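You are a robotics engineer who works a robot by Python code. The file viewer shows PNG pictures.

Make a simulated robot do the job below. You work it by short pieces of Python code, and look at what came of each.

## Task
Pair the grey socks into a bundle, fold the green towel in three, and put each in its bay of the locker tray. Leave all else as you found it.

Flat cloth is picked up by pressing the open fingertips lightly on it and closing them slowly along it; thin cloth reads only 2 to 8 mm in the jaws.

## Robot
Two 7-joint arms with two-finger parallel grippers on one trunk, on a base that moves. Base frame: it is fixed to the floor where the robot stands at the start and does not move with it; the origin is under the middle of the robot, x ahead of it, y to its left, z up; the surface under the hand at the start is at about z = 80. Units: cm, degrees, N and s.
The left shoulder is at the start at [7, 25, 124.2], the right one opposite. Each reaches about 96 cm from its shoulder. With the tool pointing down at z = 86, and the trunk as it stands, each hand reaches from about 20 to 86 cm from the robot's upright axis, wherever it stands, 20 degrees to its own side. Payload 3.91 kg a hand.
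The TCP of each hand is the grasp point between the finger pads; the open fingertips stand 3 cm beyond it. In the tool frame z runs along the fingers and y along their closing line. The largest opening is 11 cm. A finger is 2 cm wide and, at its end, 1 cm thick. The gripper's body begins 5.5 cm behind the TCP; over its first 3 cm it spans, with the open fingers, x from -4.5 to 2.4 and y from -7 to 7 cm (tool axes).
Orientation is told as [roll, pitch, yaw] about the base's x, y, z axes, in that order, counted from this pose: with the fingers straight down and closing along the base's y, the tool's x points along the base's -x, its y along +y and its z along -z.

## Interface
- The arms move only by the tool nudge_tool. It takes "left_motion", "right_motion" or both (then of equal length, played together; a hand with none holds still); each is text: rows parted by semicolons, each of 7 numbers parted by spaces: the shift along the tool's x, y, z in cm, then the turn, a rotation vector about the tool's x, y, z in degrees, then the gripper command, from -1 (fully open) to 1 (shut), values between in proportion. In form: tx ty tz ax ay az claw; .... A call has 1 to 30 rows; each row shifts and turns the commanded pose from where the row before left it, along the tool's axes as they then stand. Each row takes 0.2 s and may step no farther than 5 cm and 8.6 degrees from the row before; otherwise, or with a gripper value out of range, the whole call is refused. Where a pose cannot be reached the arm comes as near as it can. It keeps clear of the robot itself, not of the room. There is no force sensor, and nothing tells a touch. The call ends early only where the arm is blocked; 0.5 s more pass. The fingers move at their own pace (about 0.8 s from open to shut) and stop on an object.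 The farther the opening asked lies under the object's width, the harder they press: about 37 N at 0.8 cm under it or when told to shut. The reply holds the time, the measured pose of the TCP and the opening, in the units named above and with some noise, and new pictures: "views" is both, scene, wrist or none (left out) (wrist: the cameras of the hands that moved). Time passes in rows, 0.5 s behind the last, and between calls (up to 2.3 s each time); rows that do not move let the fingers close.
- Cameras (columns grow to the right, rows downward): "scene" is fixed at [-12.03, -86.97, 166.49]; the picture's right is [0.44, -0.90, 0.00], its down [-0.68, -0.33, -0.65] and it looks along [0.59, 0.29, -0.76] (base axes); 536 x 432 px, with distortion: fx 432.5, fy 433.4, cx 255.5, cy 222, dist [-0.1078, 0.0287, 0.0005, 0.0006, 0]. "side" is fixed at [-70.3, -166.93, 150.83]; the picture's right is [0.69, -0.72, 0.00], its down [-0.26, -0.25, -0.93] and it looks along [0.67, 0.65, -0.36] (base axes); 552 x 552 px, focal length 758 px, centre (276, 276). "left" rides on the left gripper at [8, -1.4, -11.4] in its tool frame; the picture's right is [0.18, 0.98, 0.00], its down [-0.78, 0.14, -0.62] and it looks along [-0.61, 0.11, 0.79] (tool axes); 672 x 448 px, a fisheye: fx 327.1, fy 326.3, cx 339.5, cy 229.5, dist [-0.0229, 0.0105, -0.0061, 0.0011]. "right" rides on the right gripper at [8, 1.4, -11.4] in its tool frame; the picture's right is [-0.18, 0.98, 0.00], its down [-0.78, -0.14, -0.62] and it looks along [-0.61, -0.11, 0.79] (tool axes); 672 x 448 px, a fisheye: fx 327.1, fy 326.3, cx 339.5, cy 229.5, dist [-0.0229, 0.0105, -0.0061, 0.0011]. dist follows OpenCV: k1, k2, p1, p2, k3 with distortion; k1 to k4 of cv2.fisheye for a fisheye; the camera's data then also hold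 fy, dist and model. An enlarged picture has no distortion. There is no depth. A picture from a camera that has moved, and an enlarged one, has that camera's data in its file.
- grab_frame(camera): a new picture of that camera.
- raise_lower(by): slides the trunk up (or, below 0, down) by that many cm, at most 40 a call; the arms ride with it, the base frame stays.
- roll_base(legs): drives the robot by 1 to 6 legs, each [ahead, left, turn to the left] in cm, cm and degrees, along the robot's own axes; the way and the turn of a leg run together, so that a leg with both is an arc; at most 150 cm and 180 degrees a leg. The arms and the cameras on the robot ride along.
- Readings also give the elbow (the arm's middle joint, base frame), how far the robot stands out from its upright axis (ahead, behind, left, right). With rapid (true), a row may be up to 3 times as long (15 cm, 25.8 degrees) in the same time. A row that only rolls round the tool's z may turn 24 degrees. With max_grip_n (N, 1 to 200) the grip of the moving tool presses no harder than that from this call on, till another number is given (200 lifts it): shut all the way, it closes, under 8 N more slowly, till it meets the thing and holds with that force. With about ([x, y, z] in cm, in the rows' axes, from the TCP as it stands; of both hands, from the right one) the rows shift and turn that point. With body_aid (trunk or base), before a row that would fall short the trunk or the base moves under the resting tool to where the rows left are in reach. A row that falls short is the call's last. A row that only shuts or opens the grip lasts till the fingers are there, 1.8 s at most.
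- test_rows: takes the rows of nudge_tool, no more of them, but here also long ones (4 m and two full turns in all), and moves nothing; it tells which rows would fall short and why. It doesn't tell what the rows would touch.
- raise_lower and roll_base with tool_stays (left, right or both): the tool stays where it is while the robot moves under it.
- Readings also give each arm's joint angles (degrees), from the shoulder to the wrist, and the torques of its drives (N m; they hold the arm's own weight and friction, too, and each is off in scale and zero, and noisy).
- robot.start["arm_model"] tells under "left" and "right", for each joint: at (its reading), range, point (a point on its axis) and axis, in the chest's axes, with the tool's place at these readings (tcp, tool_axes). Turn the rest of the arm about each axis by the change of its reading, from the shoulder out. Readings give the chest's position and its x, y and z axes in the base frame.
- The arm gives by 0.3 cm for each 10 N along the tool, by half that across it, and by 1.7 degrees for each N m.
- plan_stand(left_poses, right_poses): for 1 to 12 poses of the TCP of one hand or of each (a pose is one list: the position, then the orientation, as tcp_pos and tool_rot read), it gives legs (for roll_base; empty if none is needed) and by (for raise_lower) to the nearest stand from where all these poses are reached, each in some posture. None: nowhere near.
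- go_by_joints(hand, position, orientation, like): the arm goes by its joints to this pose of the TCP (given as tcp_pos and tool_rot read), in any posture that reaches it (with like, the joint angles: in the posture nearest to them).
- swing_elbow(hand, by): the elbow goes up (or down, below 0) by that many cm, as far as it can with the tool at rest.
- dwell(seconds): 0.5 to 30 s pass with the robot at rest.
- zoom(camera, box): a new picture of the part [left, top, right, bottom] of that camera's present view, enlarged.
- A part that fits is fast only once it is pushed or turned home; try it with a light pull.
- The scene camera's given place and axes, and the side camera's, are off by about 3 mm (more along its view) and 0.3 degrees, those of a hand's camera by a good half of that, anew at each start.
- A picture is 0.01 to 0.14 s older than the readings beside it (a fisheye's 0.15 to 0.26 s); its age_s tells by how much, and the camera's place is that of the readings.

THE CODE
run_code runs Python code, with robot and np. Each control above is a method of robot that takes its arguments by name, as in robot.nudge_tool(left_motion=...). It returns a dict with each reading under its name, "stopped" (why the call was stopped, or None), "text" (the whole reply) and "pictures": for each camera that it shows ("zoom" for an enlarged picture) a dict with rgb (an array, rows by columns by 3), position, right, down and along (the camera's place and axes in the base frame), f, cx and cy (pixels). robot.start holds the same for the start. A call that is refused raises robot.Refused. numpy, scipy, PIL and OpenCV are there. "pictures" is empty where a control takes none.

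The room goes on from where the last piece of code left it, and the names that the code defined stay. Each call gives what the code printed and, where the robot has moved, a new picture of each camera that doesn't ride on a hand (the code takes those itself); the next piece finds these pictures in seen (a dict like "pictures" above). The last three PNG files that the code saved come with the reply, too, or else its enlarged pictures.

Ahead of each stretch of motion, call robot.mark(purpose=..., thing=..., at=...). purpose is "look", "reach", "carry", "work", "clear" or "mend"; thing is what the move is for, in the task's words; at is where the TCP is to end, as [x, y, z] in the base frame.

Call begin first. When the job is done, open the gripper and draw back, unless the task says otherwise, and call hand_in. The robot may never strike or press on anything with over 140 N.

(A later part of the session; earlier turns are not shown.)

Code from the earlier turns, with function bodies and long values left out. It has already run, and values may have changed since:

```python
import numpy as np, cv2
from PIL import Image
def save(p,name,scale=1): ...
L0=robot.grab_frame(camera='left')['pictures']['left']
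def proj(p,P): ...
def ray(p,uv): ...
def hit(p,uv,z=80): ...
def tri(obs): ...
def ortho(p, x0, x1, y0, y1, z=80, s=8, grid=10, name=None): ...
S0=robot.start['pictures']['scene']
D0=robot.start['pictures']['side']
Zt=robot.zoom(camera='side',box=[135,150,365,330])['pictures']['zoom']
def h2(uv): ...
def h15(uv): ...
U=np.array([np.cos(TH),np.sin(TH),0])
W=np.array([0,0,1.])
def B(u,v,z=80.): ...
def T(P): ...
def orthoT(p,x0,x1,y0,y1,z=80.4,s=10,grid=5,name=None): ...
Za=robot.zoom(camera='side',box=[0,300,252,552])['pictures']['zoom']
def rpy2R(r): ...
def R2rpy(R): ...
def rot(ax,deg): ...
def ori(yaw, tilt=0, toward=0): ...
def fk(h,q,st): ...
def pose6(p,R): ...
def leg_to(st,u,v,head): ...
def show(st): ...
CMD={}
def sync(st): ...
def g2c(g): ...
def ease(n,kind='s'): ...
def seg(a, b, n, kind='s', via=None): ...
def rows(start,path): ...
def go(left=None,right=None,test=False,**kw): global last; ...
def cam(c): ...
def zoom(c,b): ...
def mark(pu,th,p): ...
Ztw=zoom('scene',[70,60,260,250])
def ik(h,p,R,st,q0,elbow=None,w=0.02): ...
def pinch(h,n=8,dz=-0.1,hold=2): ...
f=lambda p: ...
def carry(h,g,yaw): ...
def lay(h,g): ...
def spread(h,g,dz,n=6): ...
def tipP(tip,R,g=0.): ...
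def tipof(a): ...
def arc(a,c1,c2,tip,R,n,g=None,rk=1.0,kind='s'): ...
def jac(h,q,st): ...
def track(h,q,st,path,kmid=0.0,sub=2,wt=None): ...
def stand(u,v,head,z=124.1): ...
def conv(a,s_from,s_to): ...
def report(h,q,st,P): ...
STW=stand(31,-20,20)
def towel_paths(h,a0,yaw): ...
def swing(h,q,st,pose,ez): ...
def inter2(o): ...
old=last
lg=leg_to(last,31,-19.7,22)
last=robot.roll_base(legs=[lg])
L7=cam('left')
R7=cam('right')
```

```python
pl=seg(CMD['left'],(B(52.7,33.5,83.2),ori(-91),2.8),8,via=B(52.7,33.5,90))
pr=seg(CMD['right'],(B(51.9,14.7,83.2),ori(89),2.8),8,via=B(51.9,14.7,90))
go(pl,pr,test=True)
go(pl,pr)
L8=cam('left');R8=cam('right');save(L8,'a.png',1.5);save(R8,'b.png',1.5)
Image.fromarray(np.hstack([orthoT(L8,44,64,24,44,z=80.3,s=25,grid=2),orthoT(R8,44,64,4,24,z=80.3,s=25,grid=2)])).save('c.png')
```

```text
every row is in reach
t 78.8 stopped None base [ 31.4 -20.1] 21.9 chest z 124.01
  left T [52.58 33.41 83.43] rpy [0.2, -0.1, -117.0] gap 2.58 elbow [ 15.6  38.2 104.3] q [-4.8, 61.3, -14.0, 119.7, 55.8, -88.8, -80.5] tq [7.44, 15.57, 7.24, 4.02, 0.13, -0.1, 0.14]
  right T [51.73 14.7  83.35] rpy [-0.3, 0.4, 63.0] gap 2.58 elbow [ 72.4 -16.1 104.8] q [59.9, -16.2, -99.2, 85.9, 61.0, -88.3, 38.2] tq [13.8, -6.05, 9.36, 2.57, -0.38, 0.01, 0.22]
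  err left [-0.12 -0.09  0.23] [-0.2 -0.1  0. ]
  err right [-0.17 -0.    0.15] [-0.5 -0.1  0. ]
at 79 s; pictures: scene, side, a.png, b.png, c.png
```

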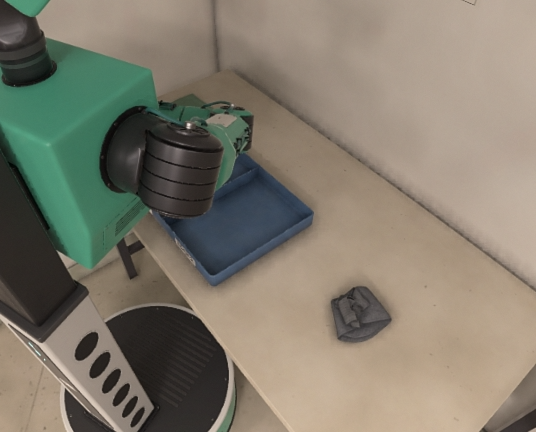

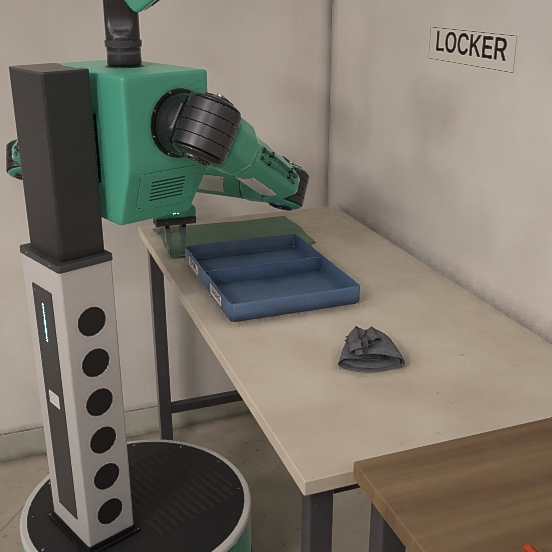

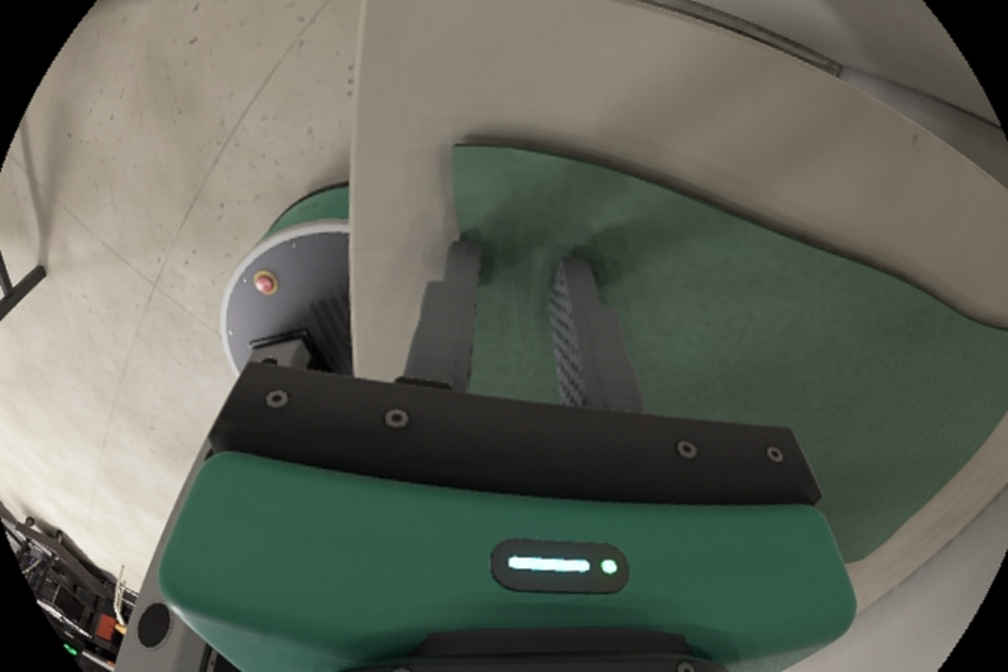

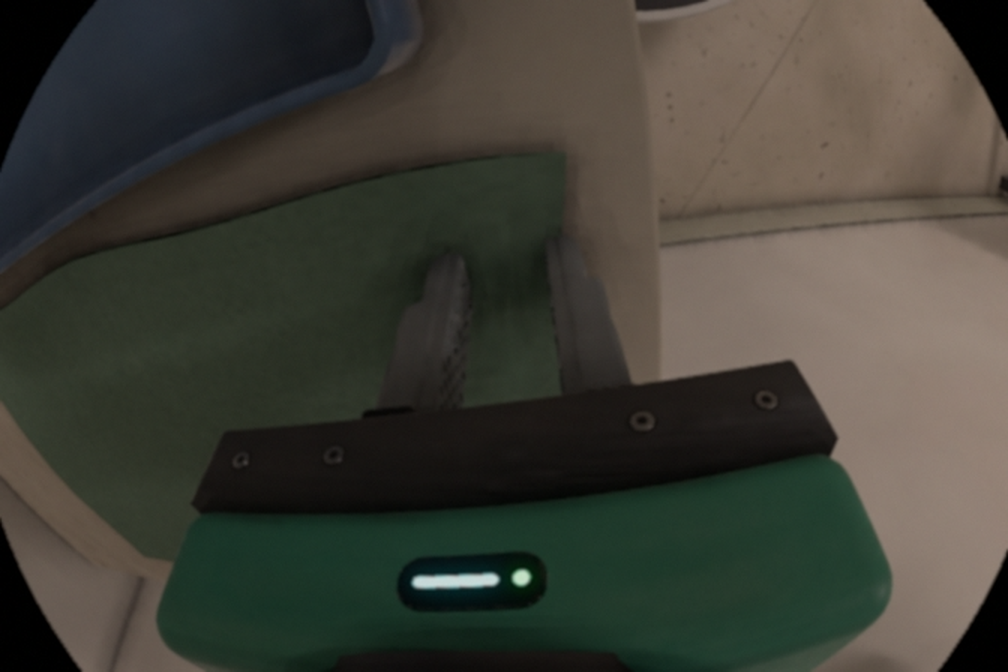

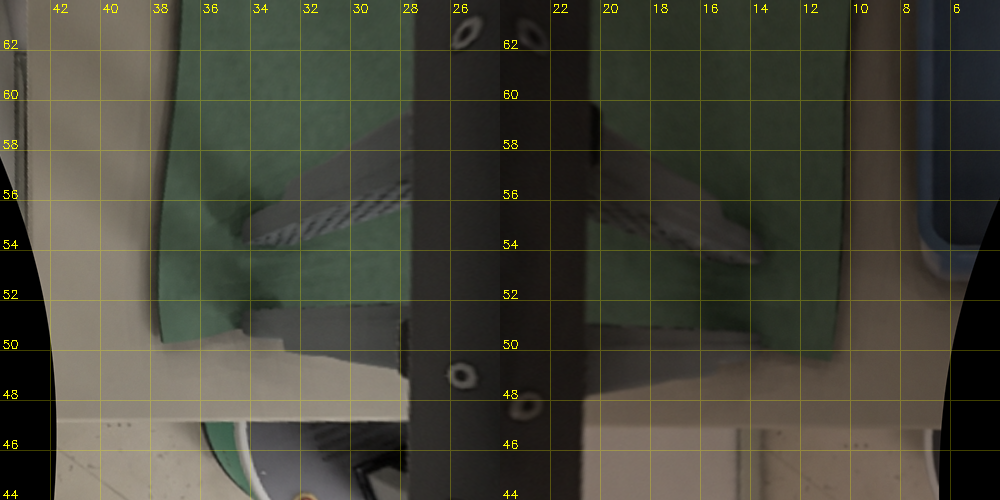

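```python
def pinch2(h,shift,n=7,dz=-0.05,hold=2):
    a=CMD[h];b=(a[0]+W*dz,a[1],a[2]);e=(b[0]+shift,a[1],0.)
    return seg(b,e,n,'l')+[e]*hold
go(pinch2('left',U*0.8),pinch2('right',U*0.8))
L8=cam('left');R8=cam('right');save(L8,'a.png',1.5);save(R8,'b.png',1.5)
save(zoom('side',[130,195,230,275]),'c.png',1.5)
```

```text
t 80.6 stopped None base [ 31.4 -20.1] 21.9 chest z 124.05
  left T [53.32 33.44 83.38] rpy [0.1, -0.3, -117.0] gap 0.35 elbow [ 16.5  38.3 103.6] q [-2.5, 60.1, -15.3, 118.7, 55.7, -89.9, -80.9] tq [7.96, 14.69, 7.17, 3.81, 0.01, 0.13, 0.21]
  right T [52.68 14.65 83.34] rpy [0.2, -0.1, 63.2] gap 0.37 elbow [ 72.8 -16.5 104.8] q [60.0, -15.5, -98.8, 85.6, 61.2, -87.6, 36.8] tq [14.25, -3.62, 8.95, 1.74, -0.56, -0.27, 0.15]
  err left [-0.18 -0.06  0.23] [-0.3  0.   0. ]
  err right [-0.02 -0.05  0.19] [0.2 0.1 0.2]
at 81 s; pictures: scene, side, a.png, b.png, c.png
```

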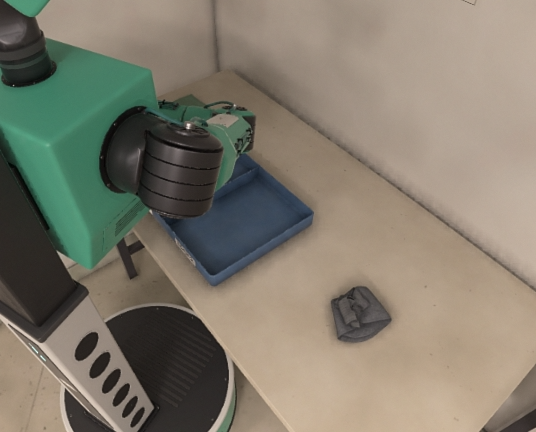

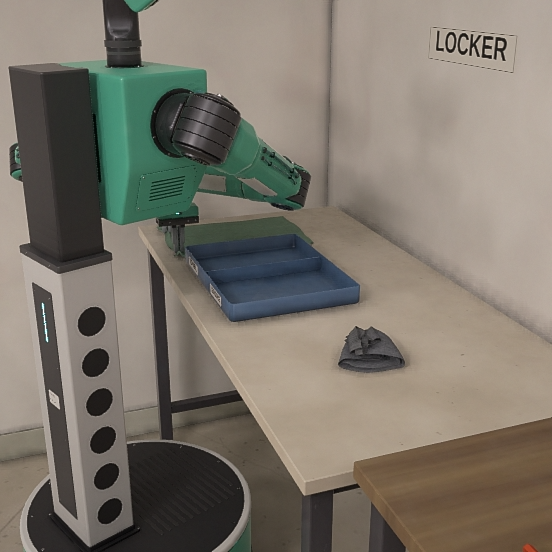

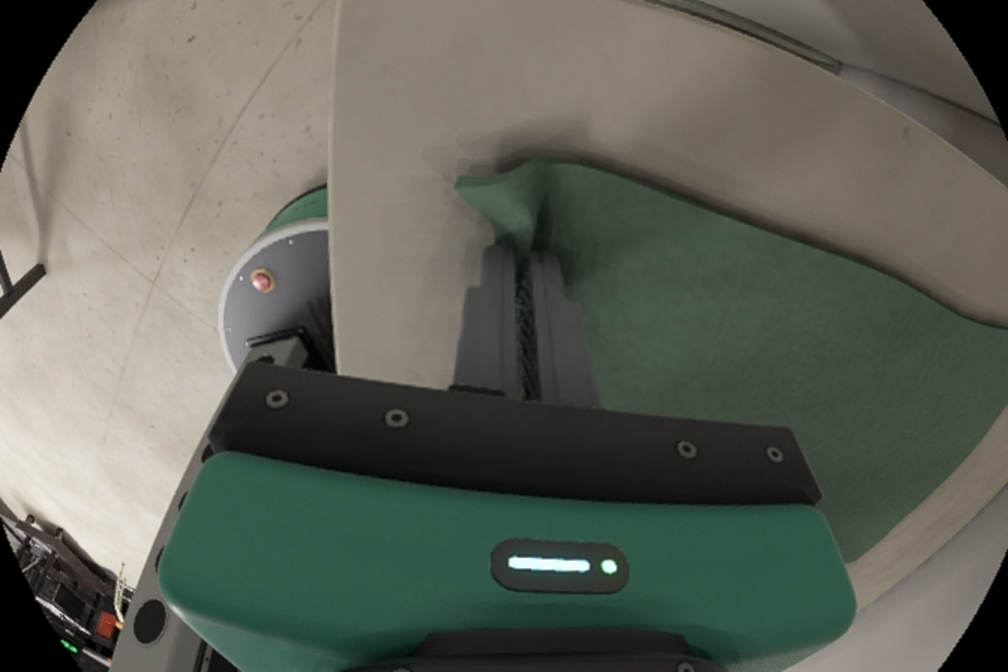

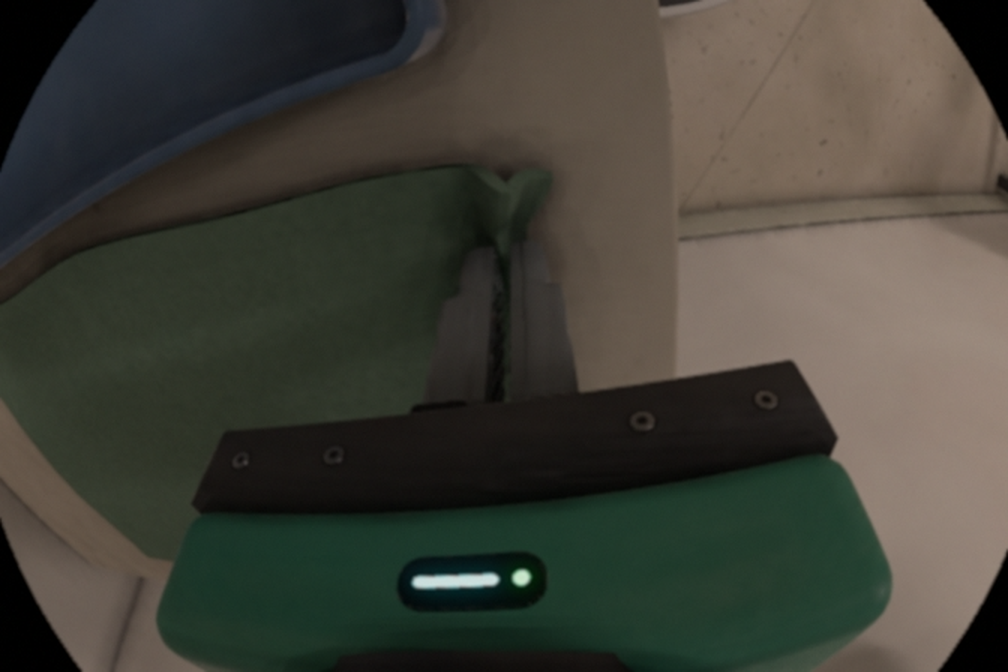

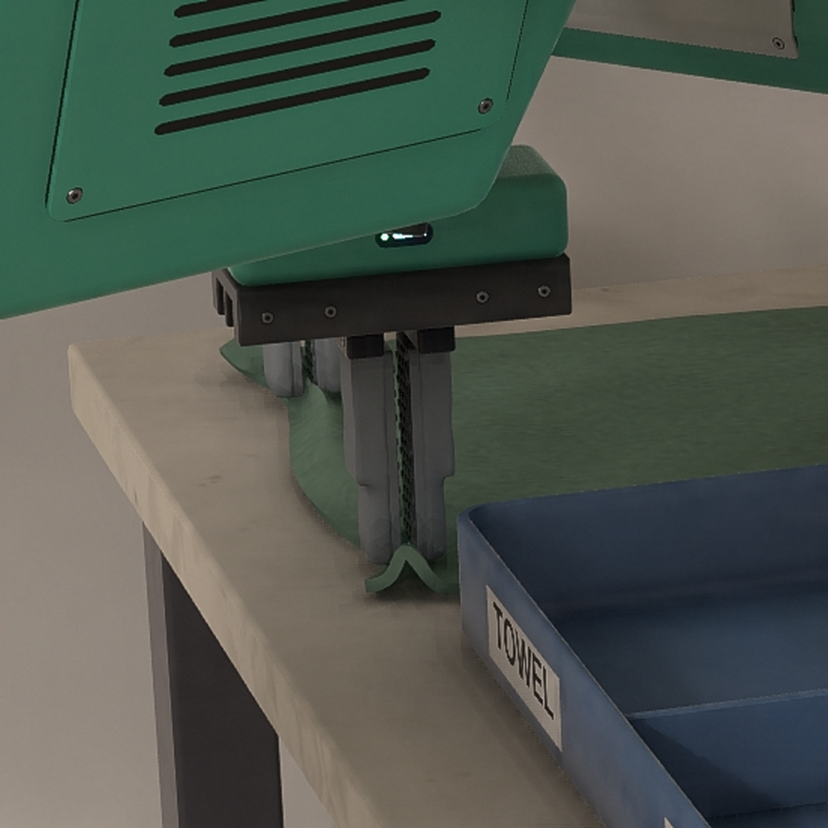

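```python
mark('work','green towel',B(73.8,32.8,84.4))
def fold(h,du,dv,zend,n=18,H=93.0):
    a=CMD[h];t=T(tipof(a))
    return arc(a,B(t[0]+du*.18,t[1]+dv*.18,H),B(t[0]+du*.82,t[1]+dv*.82,H+.4),B(t[0]+du,t[1]+dv,zend),a[1],n)
pl=fold('left',20.5,-0.7,81.4);pr=fold('right',20.5,-0.8,81.4)
go(pl,pr,test=True)
print([x[1].round(0).tolist() for x in track('left',last['left_joint angles'],last,pl)][::3])
go(pl,pr)
L8=cam('left');R8=cam('right');save(L8,'a.png',1.5);save(R8,'b.png',1.5)
save(zoom('side',[170,170,320,280]),'c.png',2)
```

```text
every row is in reach
[[17.0, 39.0, 103.0], [20.0, 39.0, 103.0], [25.0, 39.0, 102.0], [31.0, 39.0, 100.0], [35.0, 37.0, 99.0], [37.0, 36.0, 98.0]]
t 85.5 stopped None base [ 31.4 -20.1] 21.9 chest z 123.99
  left T [74.12 32.85 84.32] rpy [0.1, -0.4, -117.0] gap 0.35 elbow [ 37.   37.6 101.3] q [38.5, 42.8, -44.1, 92.0, 55.2, -95.3, -80.5] tq [19.84, 7.85, 7.77, 5.42, 0.15, 0.11, 0.19]
  right T [73.13 13.89 84.5 ] rpy [0.2, -0.1, 63.0] gap 0.37 elbow [ 79.5 -22.7 108.2] q [66.6, -3.5, -91.8, 75.9, 67.2, -84.1, 14.0] tq [20.3, -1.37, 10.58, 2.02, -0.27, -0.24, 0.17]
  err left [ 0.12  0.05 -0.08] [-0.4  0.1  0. ]
  err right [-0.07 -0.01  0.1 ] [0.2 0.1 0. ]
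at 86 s; pictures: scene, side, a.png, b.png, c.png
```

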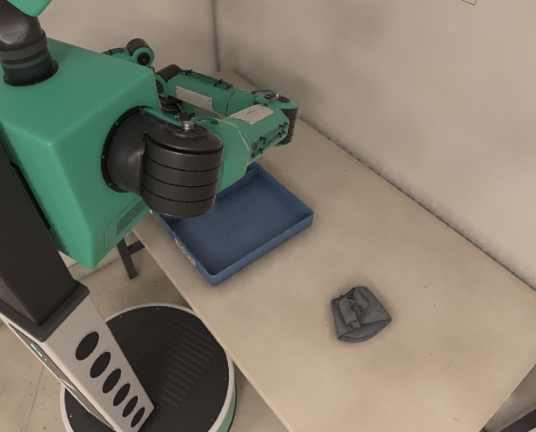

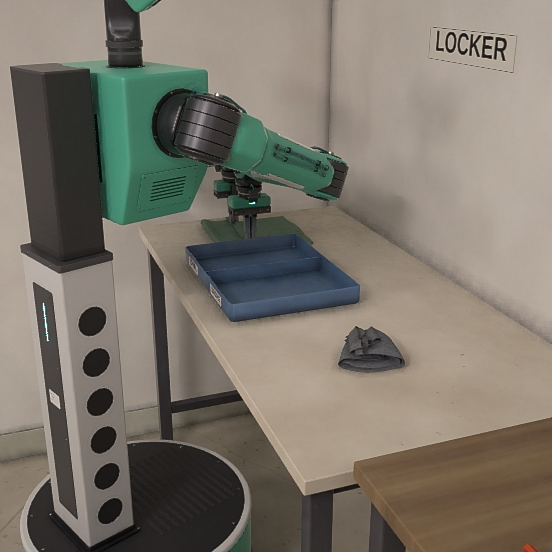

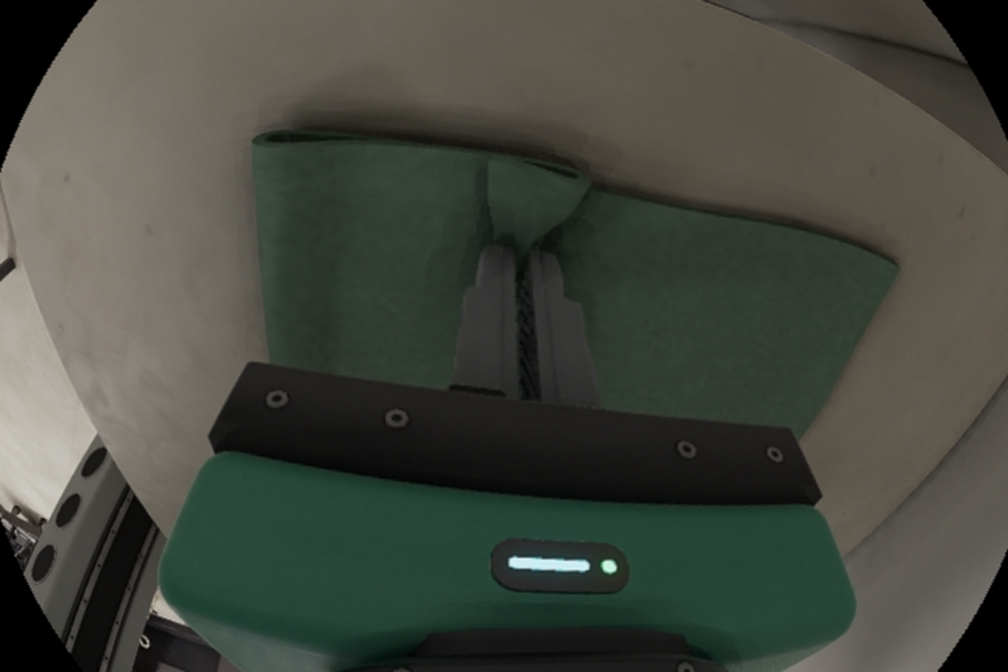

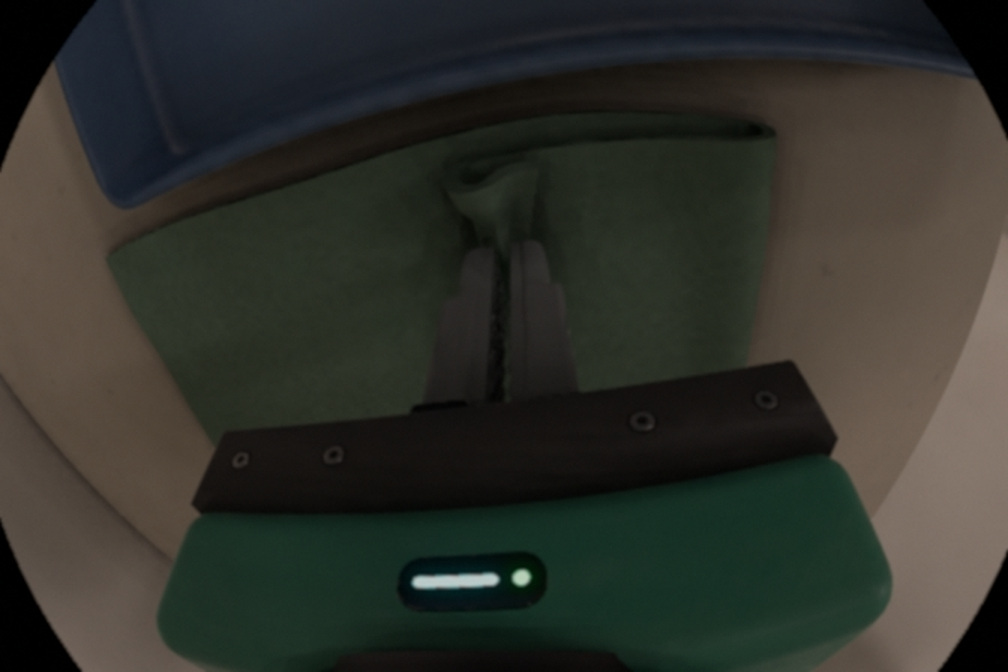

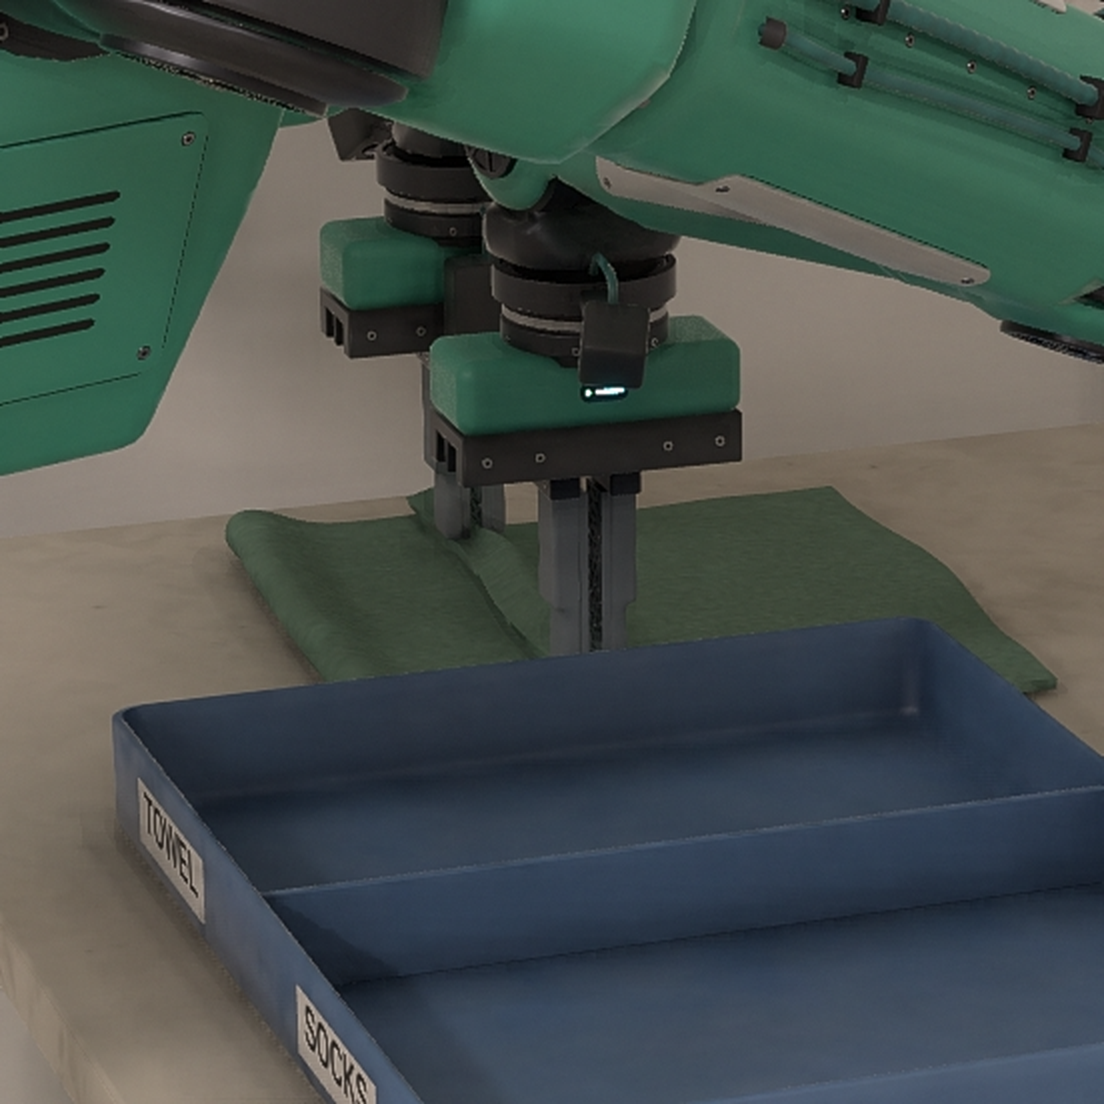

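```python
mark('work','green towel',B(82,32.8,84))
def op(h,g,d,n=4):
    a=CMD[h];return seg(a,(a[0]+d,a[1],g),n,'l')
go(op('left',5.4,W*0.3-U*0.2),op('right',5.4,W*0.3-U*0.2))
L8=cam('left');R8=cam('right');save(L8,'a.png',1.5);save(R8,'b.png',1.5)
save(zoom('side',[190,190,290,270]),'c.png',2)
```

```text
t 91.9 stopped None base [ 31.4 -20.1] 21.9 chest z 123.99
  left T [73.9  32.64 84.6 ] rpy [-0.1, 0.1, -117.0] gap 5.34 elbow [ 37.3  37.7 101.2] q [38.6, 43.1, -44.2, 92.7, 55.0, -95.8, -80.0] tq [20.29, 8.61, 8.83, 5.43, 0.2, -0.07, 0.24]
  right T [72.95 13.83 84.68] rpy [0.2, 0.3, 63.1] gap 5.37 elbow [ 79.3 -22.5 108.3] q [66.7, -3.7, -91.6, 76.0, 67.5, -84.7, 14.1] tq [20.3, -2.39, 10.52, 2.56, -0.38, -0.18, 0.23]
  err left [ 0.1  -0.16 -0.1 ] [0.1 0.  0. ]
  err right [-0.05 -0.07 -0.02] [-0.2  0.3  0.1]
at 92 s; pictures: scene, side, a.png, b.png, c.png
```

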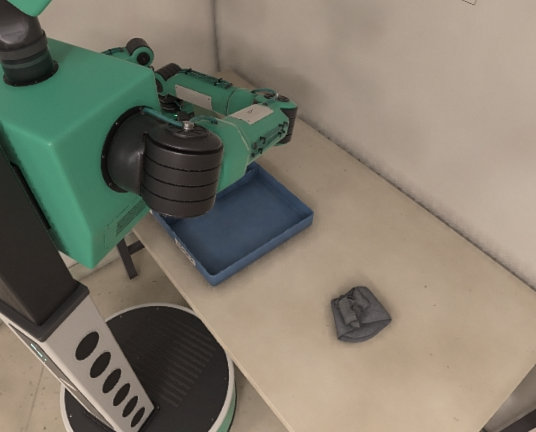

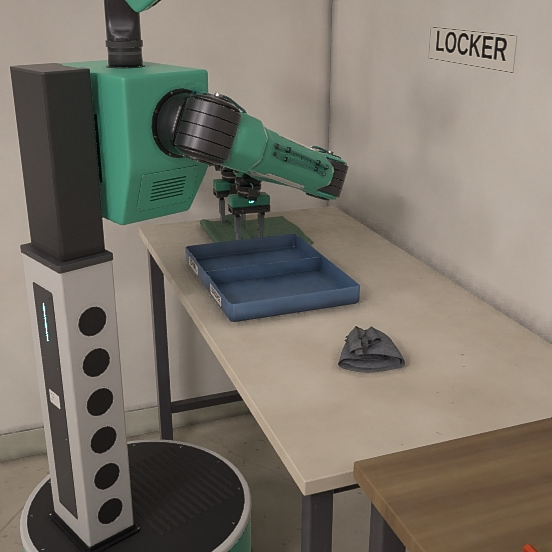

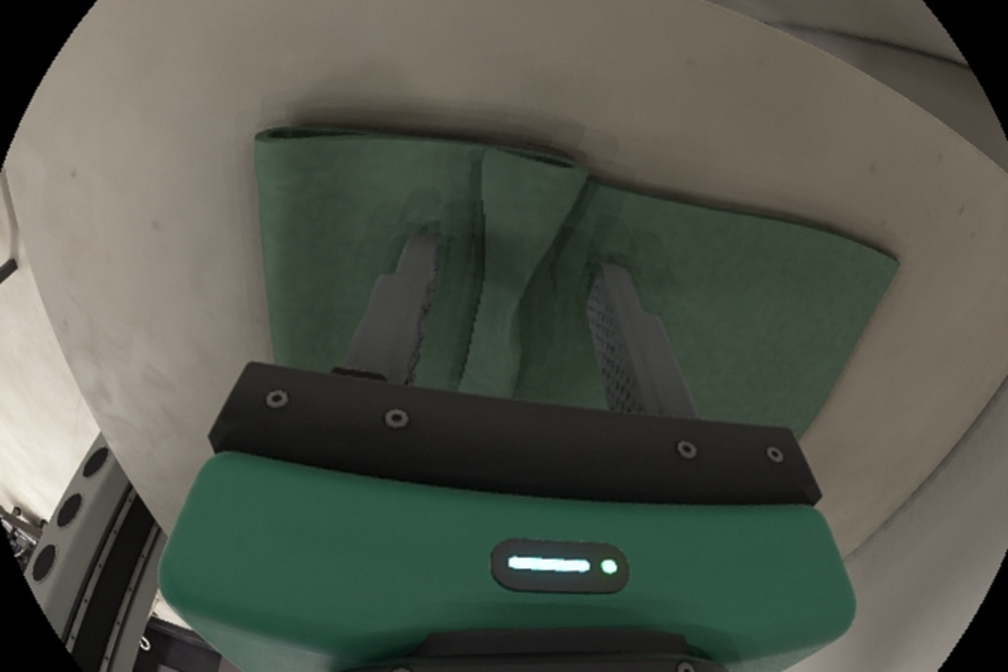

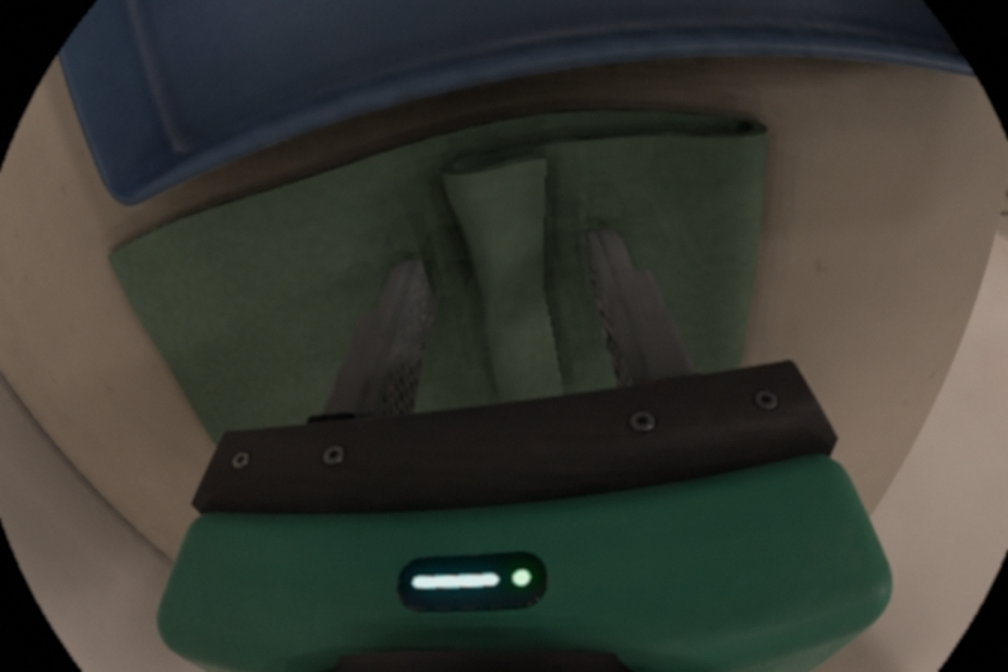

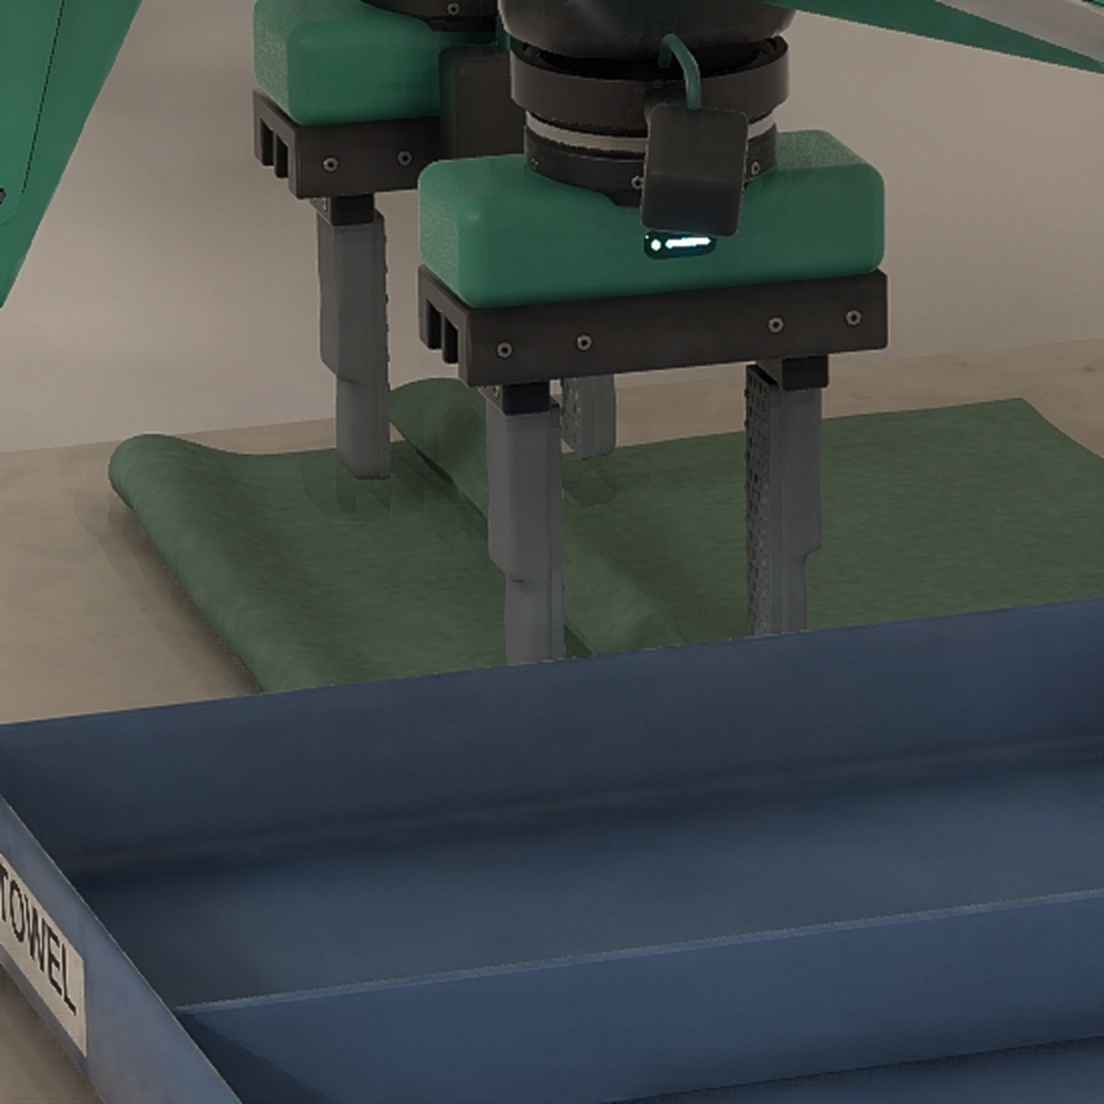

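```python
def sweep(h,z,d,n=10):
    a=CMD[h];t=T(a[0]);b=(B(t[0]+np.sign(d)*.3,t[1],z),a[1],a[2]);e=(B(t[0]+d,t[1]-0.035*d,z),a[1],a[2])
    return seg(a,b,2,'l')+seg(b,e,n,'l')
go(sweep('left',83.98,8),sweep('right',83.9,8))
L8=cam('left');R8=cam('right');save(L8,'a.png',1.5);save(R8,'b.png',1.5)
save(zoom('side',[190,190,310,270]),'c.png',2)
```

```text
t 94.9 stopped None base [ 31.4 -20.1] 21.9 chest z 123.99
  left T [81.9  32.45 83.81] rpy [-0.2, 0.1, -117.0] gap 5.34 elbow [ 44.8  34.7 101.5] q [46.6, 33.2, -47.2, 77.0, 52.1, -94.8, -84.5] tq [23.32, 5.58, 8.25, 5.85, -0.02, 0.07, 0.18]
  right T [80.98 13.64 83.97] rpy [0.2, 0.3, 63.1] gap 5.37 elbow [ 80.2 -23.2 108.6] q [67.6, -2.6, -89.3, 65.9, 68.8, -82.7, 2.8] tq [21.6, -2.17, 9.63, 2.42, -0.47, -0.18, 0.27]
  err left [ 0.1  -0.07 -0.17] [0.2 0.1 0. ]
  err right [-0.02  0.02  0.07] [-0.2  0.3  0.1]
at 95 s; pictures: scene, side, a.png, b.png, c.png
```

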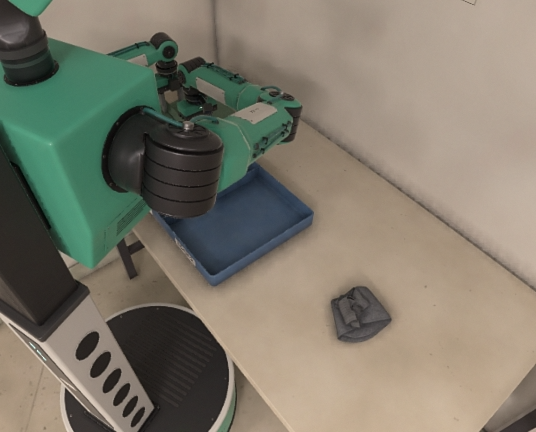

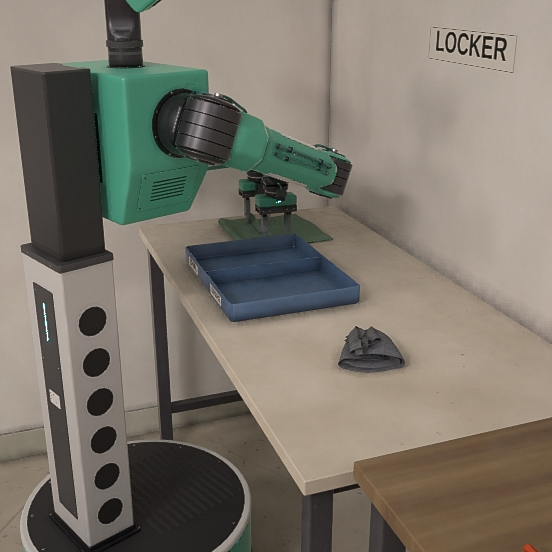

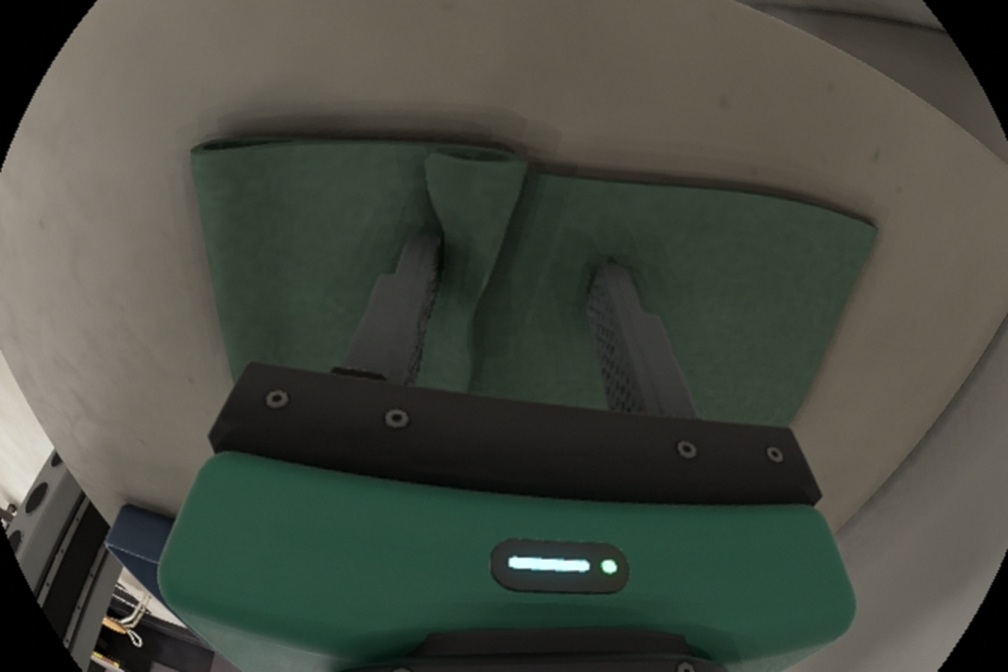

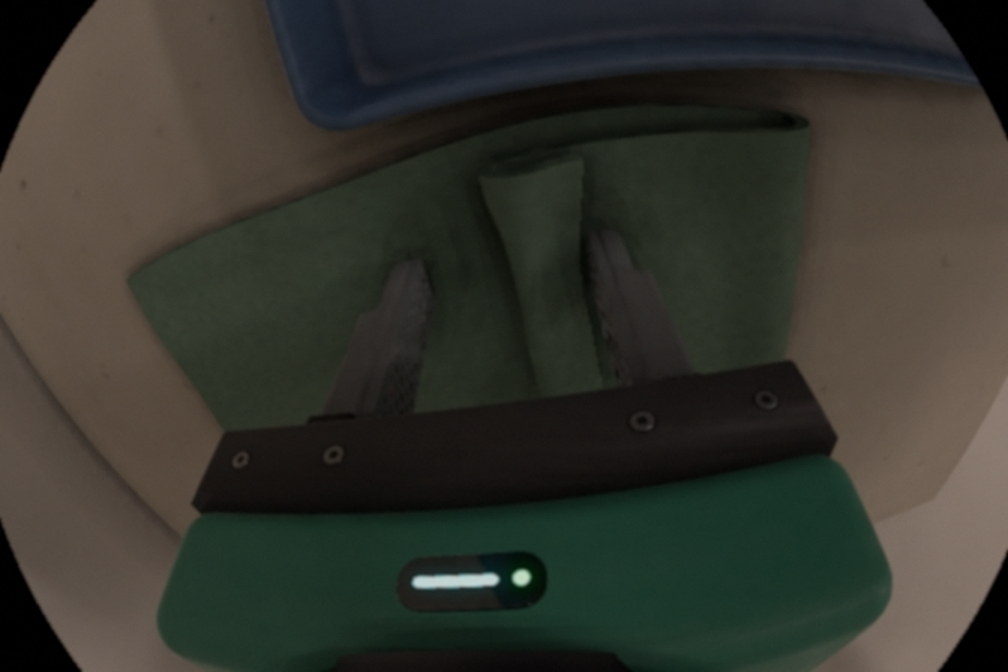

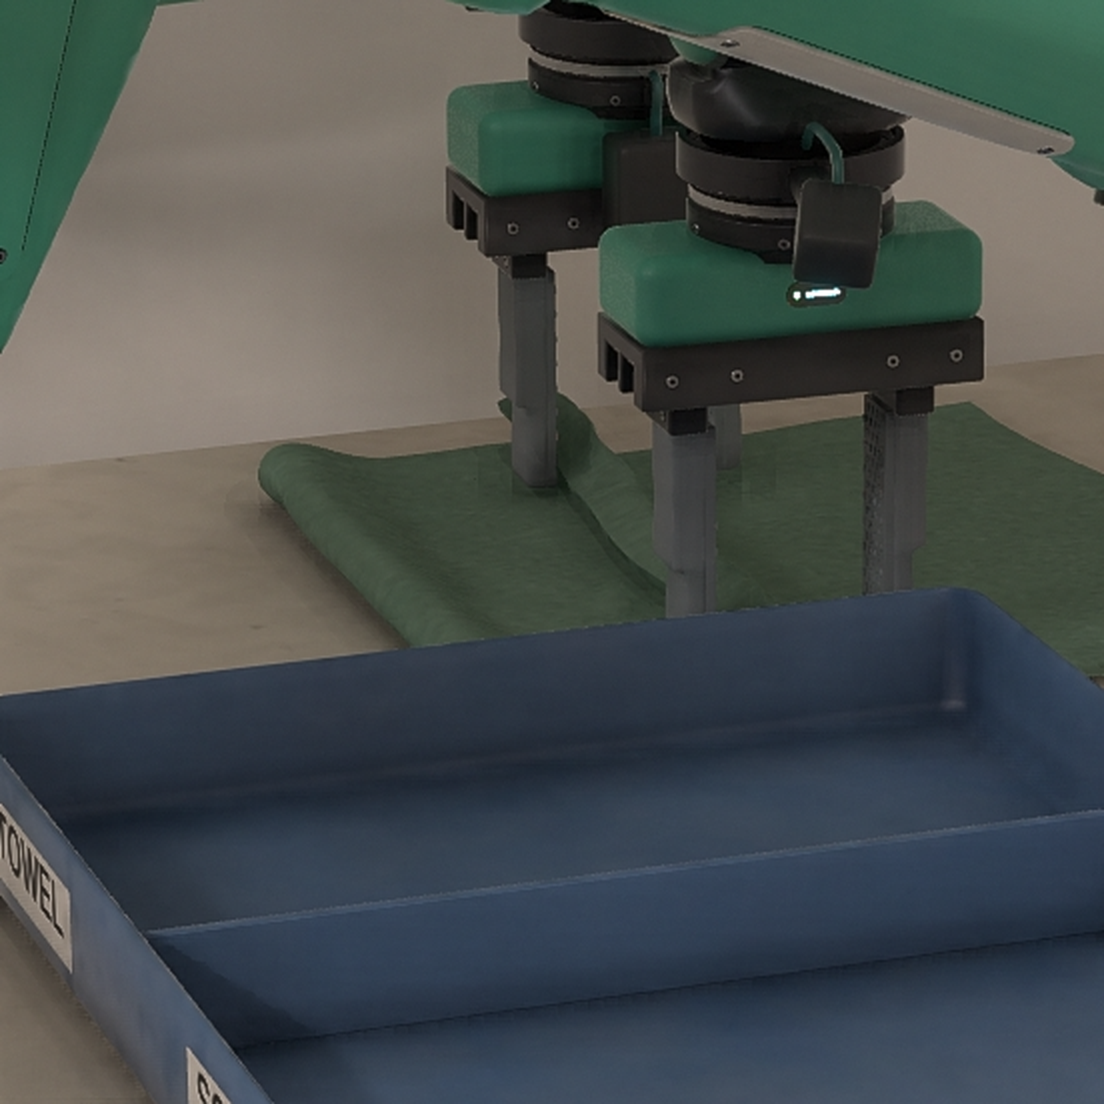

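```python
mark('mend','green towel',B(74.4,32.5,83.6))
def nearP(u,v,z,R,g,sgn=1):
    # pose whose pinning fingertip (on the -sgn*u side) is centred at (u,v,z)
    y=R[:,1]*np.sign(R[:,1]@U)*sgn
    return tipP(B(u,v,z)+y*(g/2+.5),R,g)
def hem(h,uc,v,yaw):
    a=CMD[h];R=ori(yaw,3,0);s=nearP(uc-0.65,v,80.5,R,0.3);t=T(tipof(a))
    up=tipP(B(t[0]-0.6,v,83.3),a[1],a[2])
    p=seg(a,up,3,'l')+arc(up,B(t[0]-2,v,84.6),B(uc,v,85.2),tipof(s)+W*2.2,R,5,g=0.3,kind='l')
    p+=seg(p[-1],s,3,'o')
    return p,R
pl,RL=hem('left',77.3,32.5,-91);pr,RR=hem('right',76.3,13.7,89)
go(pl,pr)
L8=cam('left');R8=cam('right');save(L8,'a.png',1.5);save(R8,'b.png',1.5)
save(zoom('side',[190,190,310,270]),'c.png',2)
```

```text
t 97.5 stopped None base [ 31.4 -20.1] 21.9 chest z 124.04
  left T [77.18 32.35 83.64] rpy [3.0, -0.2, -117.1] gap 0.29 elbow [ 39.   36.5 101. ] q [40.1, 39.6, -44.7, 87.8, 53.1, -92.1, -81.7] tq [18.94, 7.04, 7.32, 4.22, -0.09, 0.08, 0.15]
  right T [76.13 13.62 83.81] rpy [-3.1, 0.2, 63.0] gap 0.35 elbow [ 79.5 -22.8 108.3] q [66.8, -3.2, -92.1, 73.2, 64.8, -83.4, 11.6] tq [19.27, -1.92, 9.33, 1.56, -0.42, -0.1, 0.19]
  err left [ 0.04 -0.14  0.11] [-0.2  0.1 -0.1]
  err right [-0.01 -0.07  0.28] [-0.3  0.  -0. ]
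at 97 s; pictures: scene, side, a.png, b.png, c.png
```

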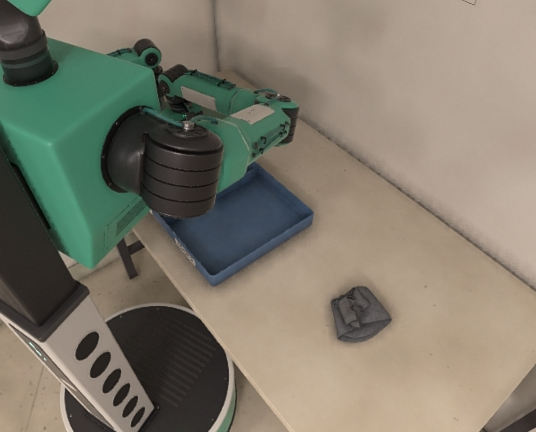

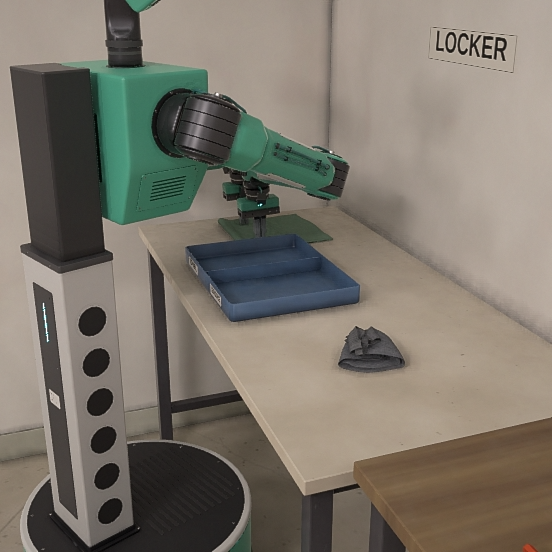

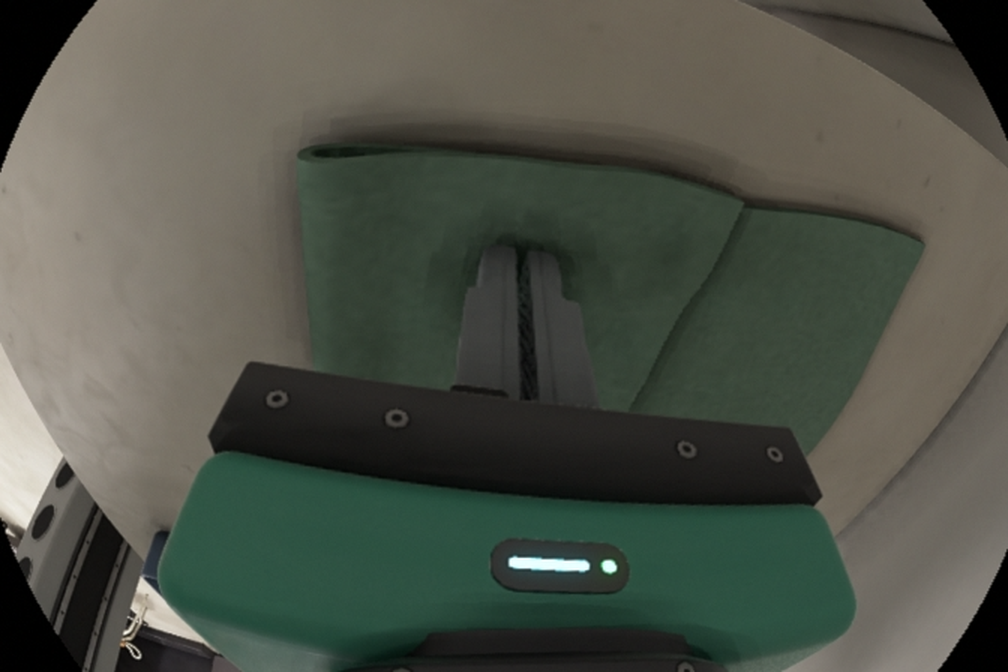

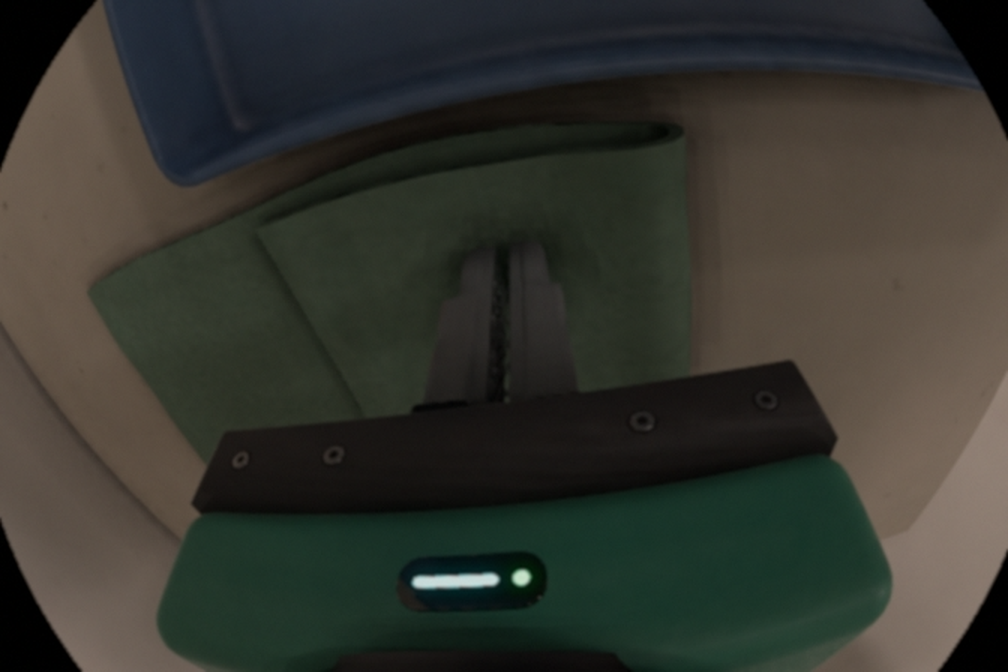

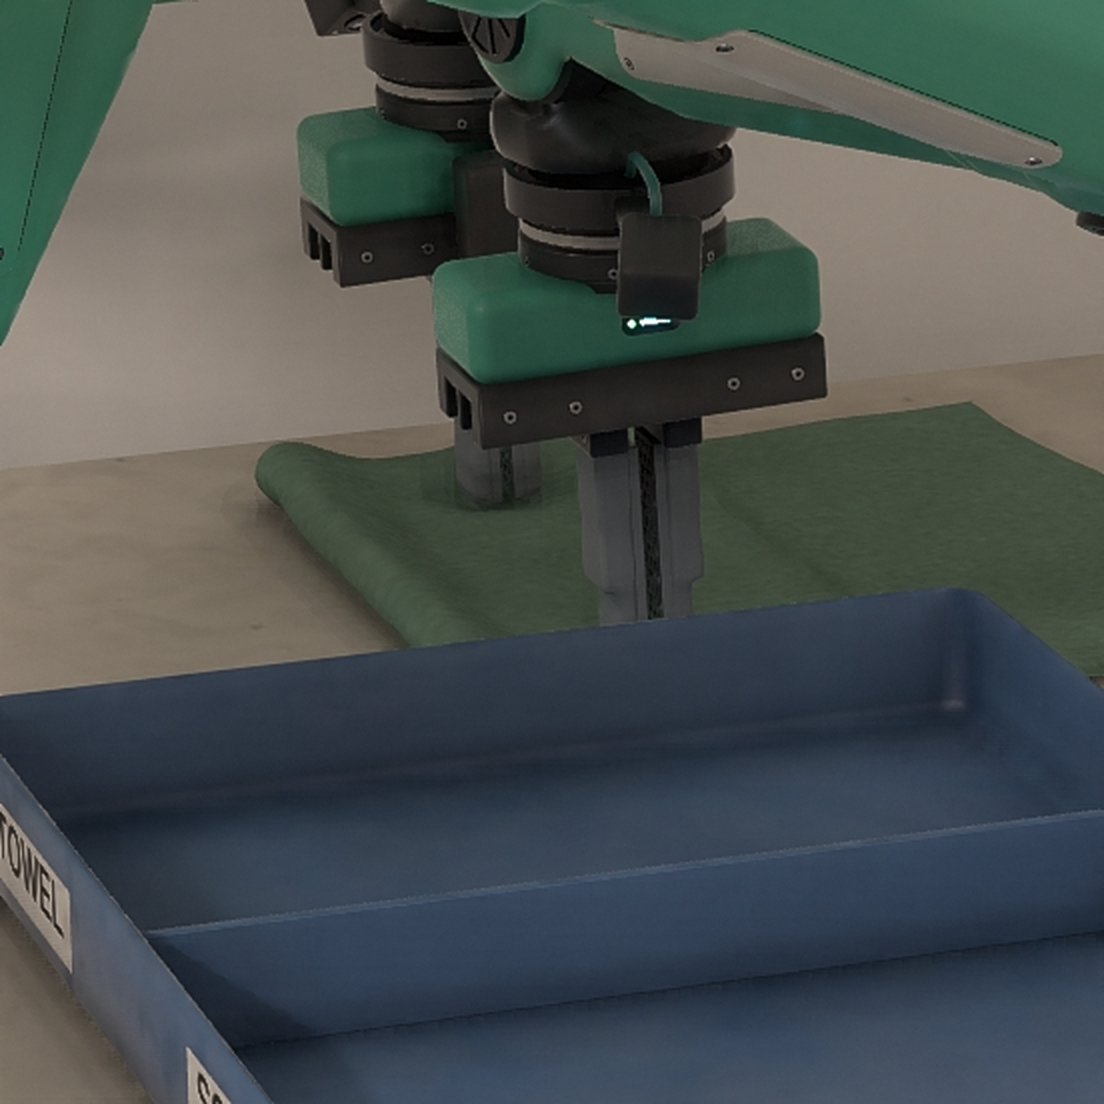

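```python
Image.fromarray(np.hstack([orthoT(L8,62,104,14,44,z=80.6,s=20,grid=2),orthoT(R8,62,104,2,32,z=80.6,s=20,grid=2)])).save('c.png')
for n,p,uv,z in[('L fold',L8,(298,153),81),('L flap',L8,(744,203),80.7),('L far',L8,(923,243),80.35),('R fold',R8,(685,132),81),('R flap',R8,(258,230),80.7),('R far',R8,(88,291),80.35)]:
    print(n,T(hit(p,h15(uv),z)).round(1))
```

```text
L fold [70.5 35.8 81. ]
L flap [84.9 36.2 80.7]
L far [95.9 37.  80.4]
R fold [70.2  9.5 81. ]
R flap [84.8 10.1 80.7]
R far [97.5 10.2 80.4]
at 97 s; pictures: c.png
```

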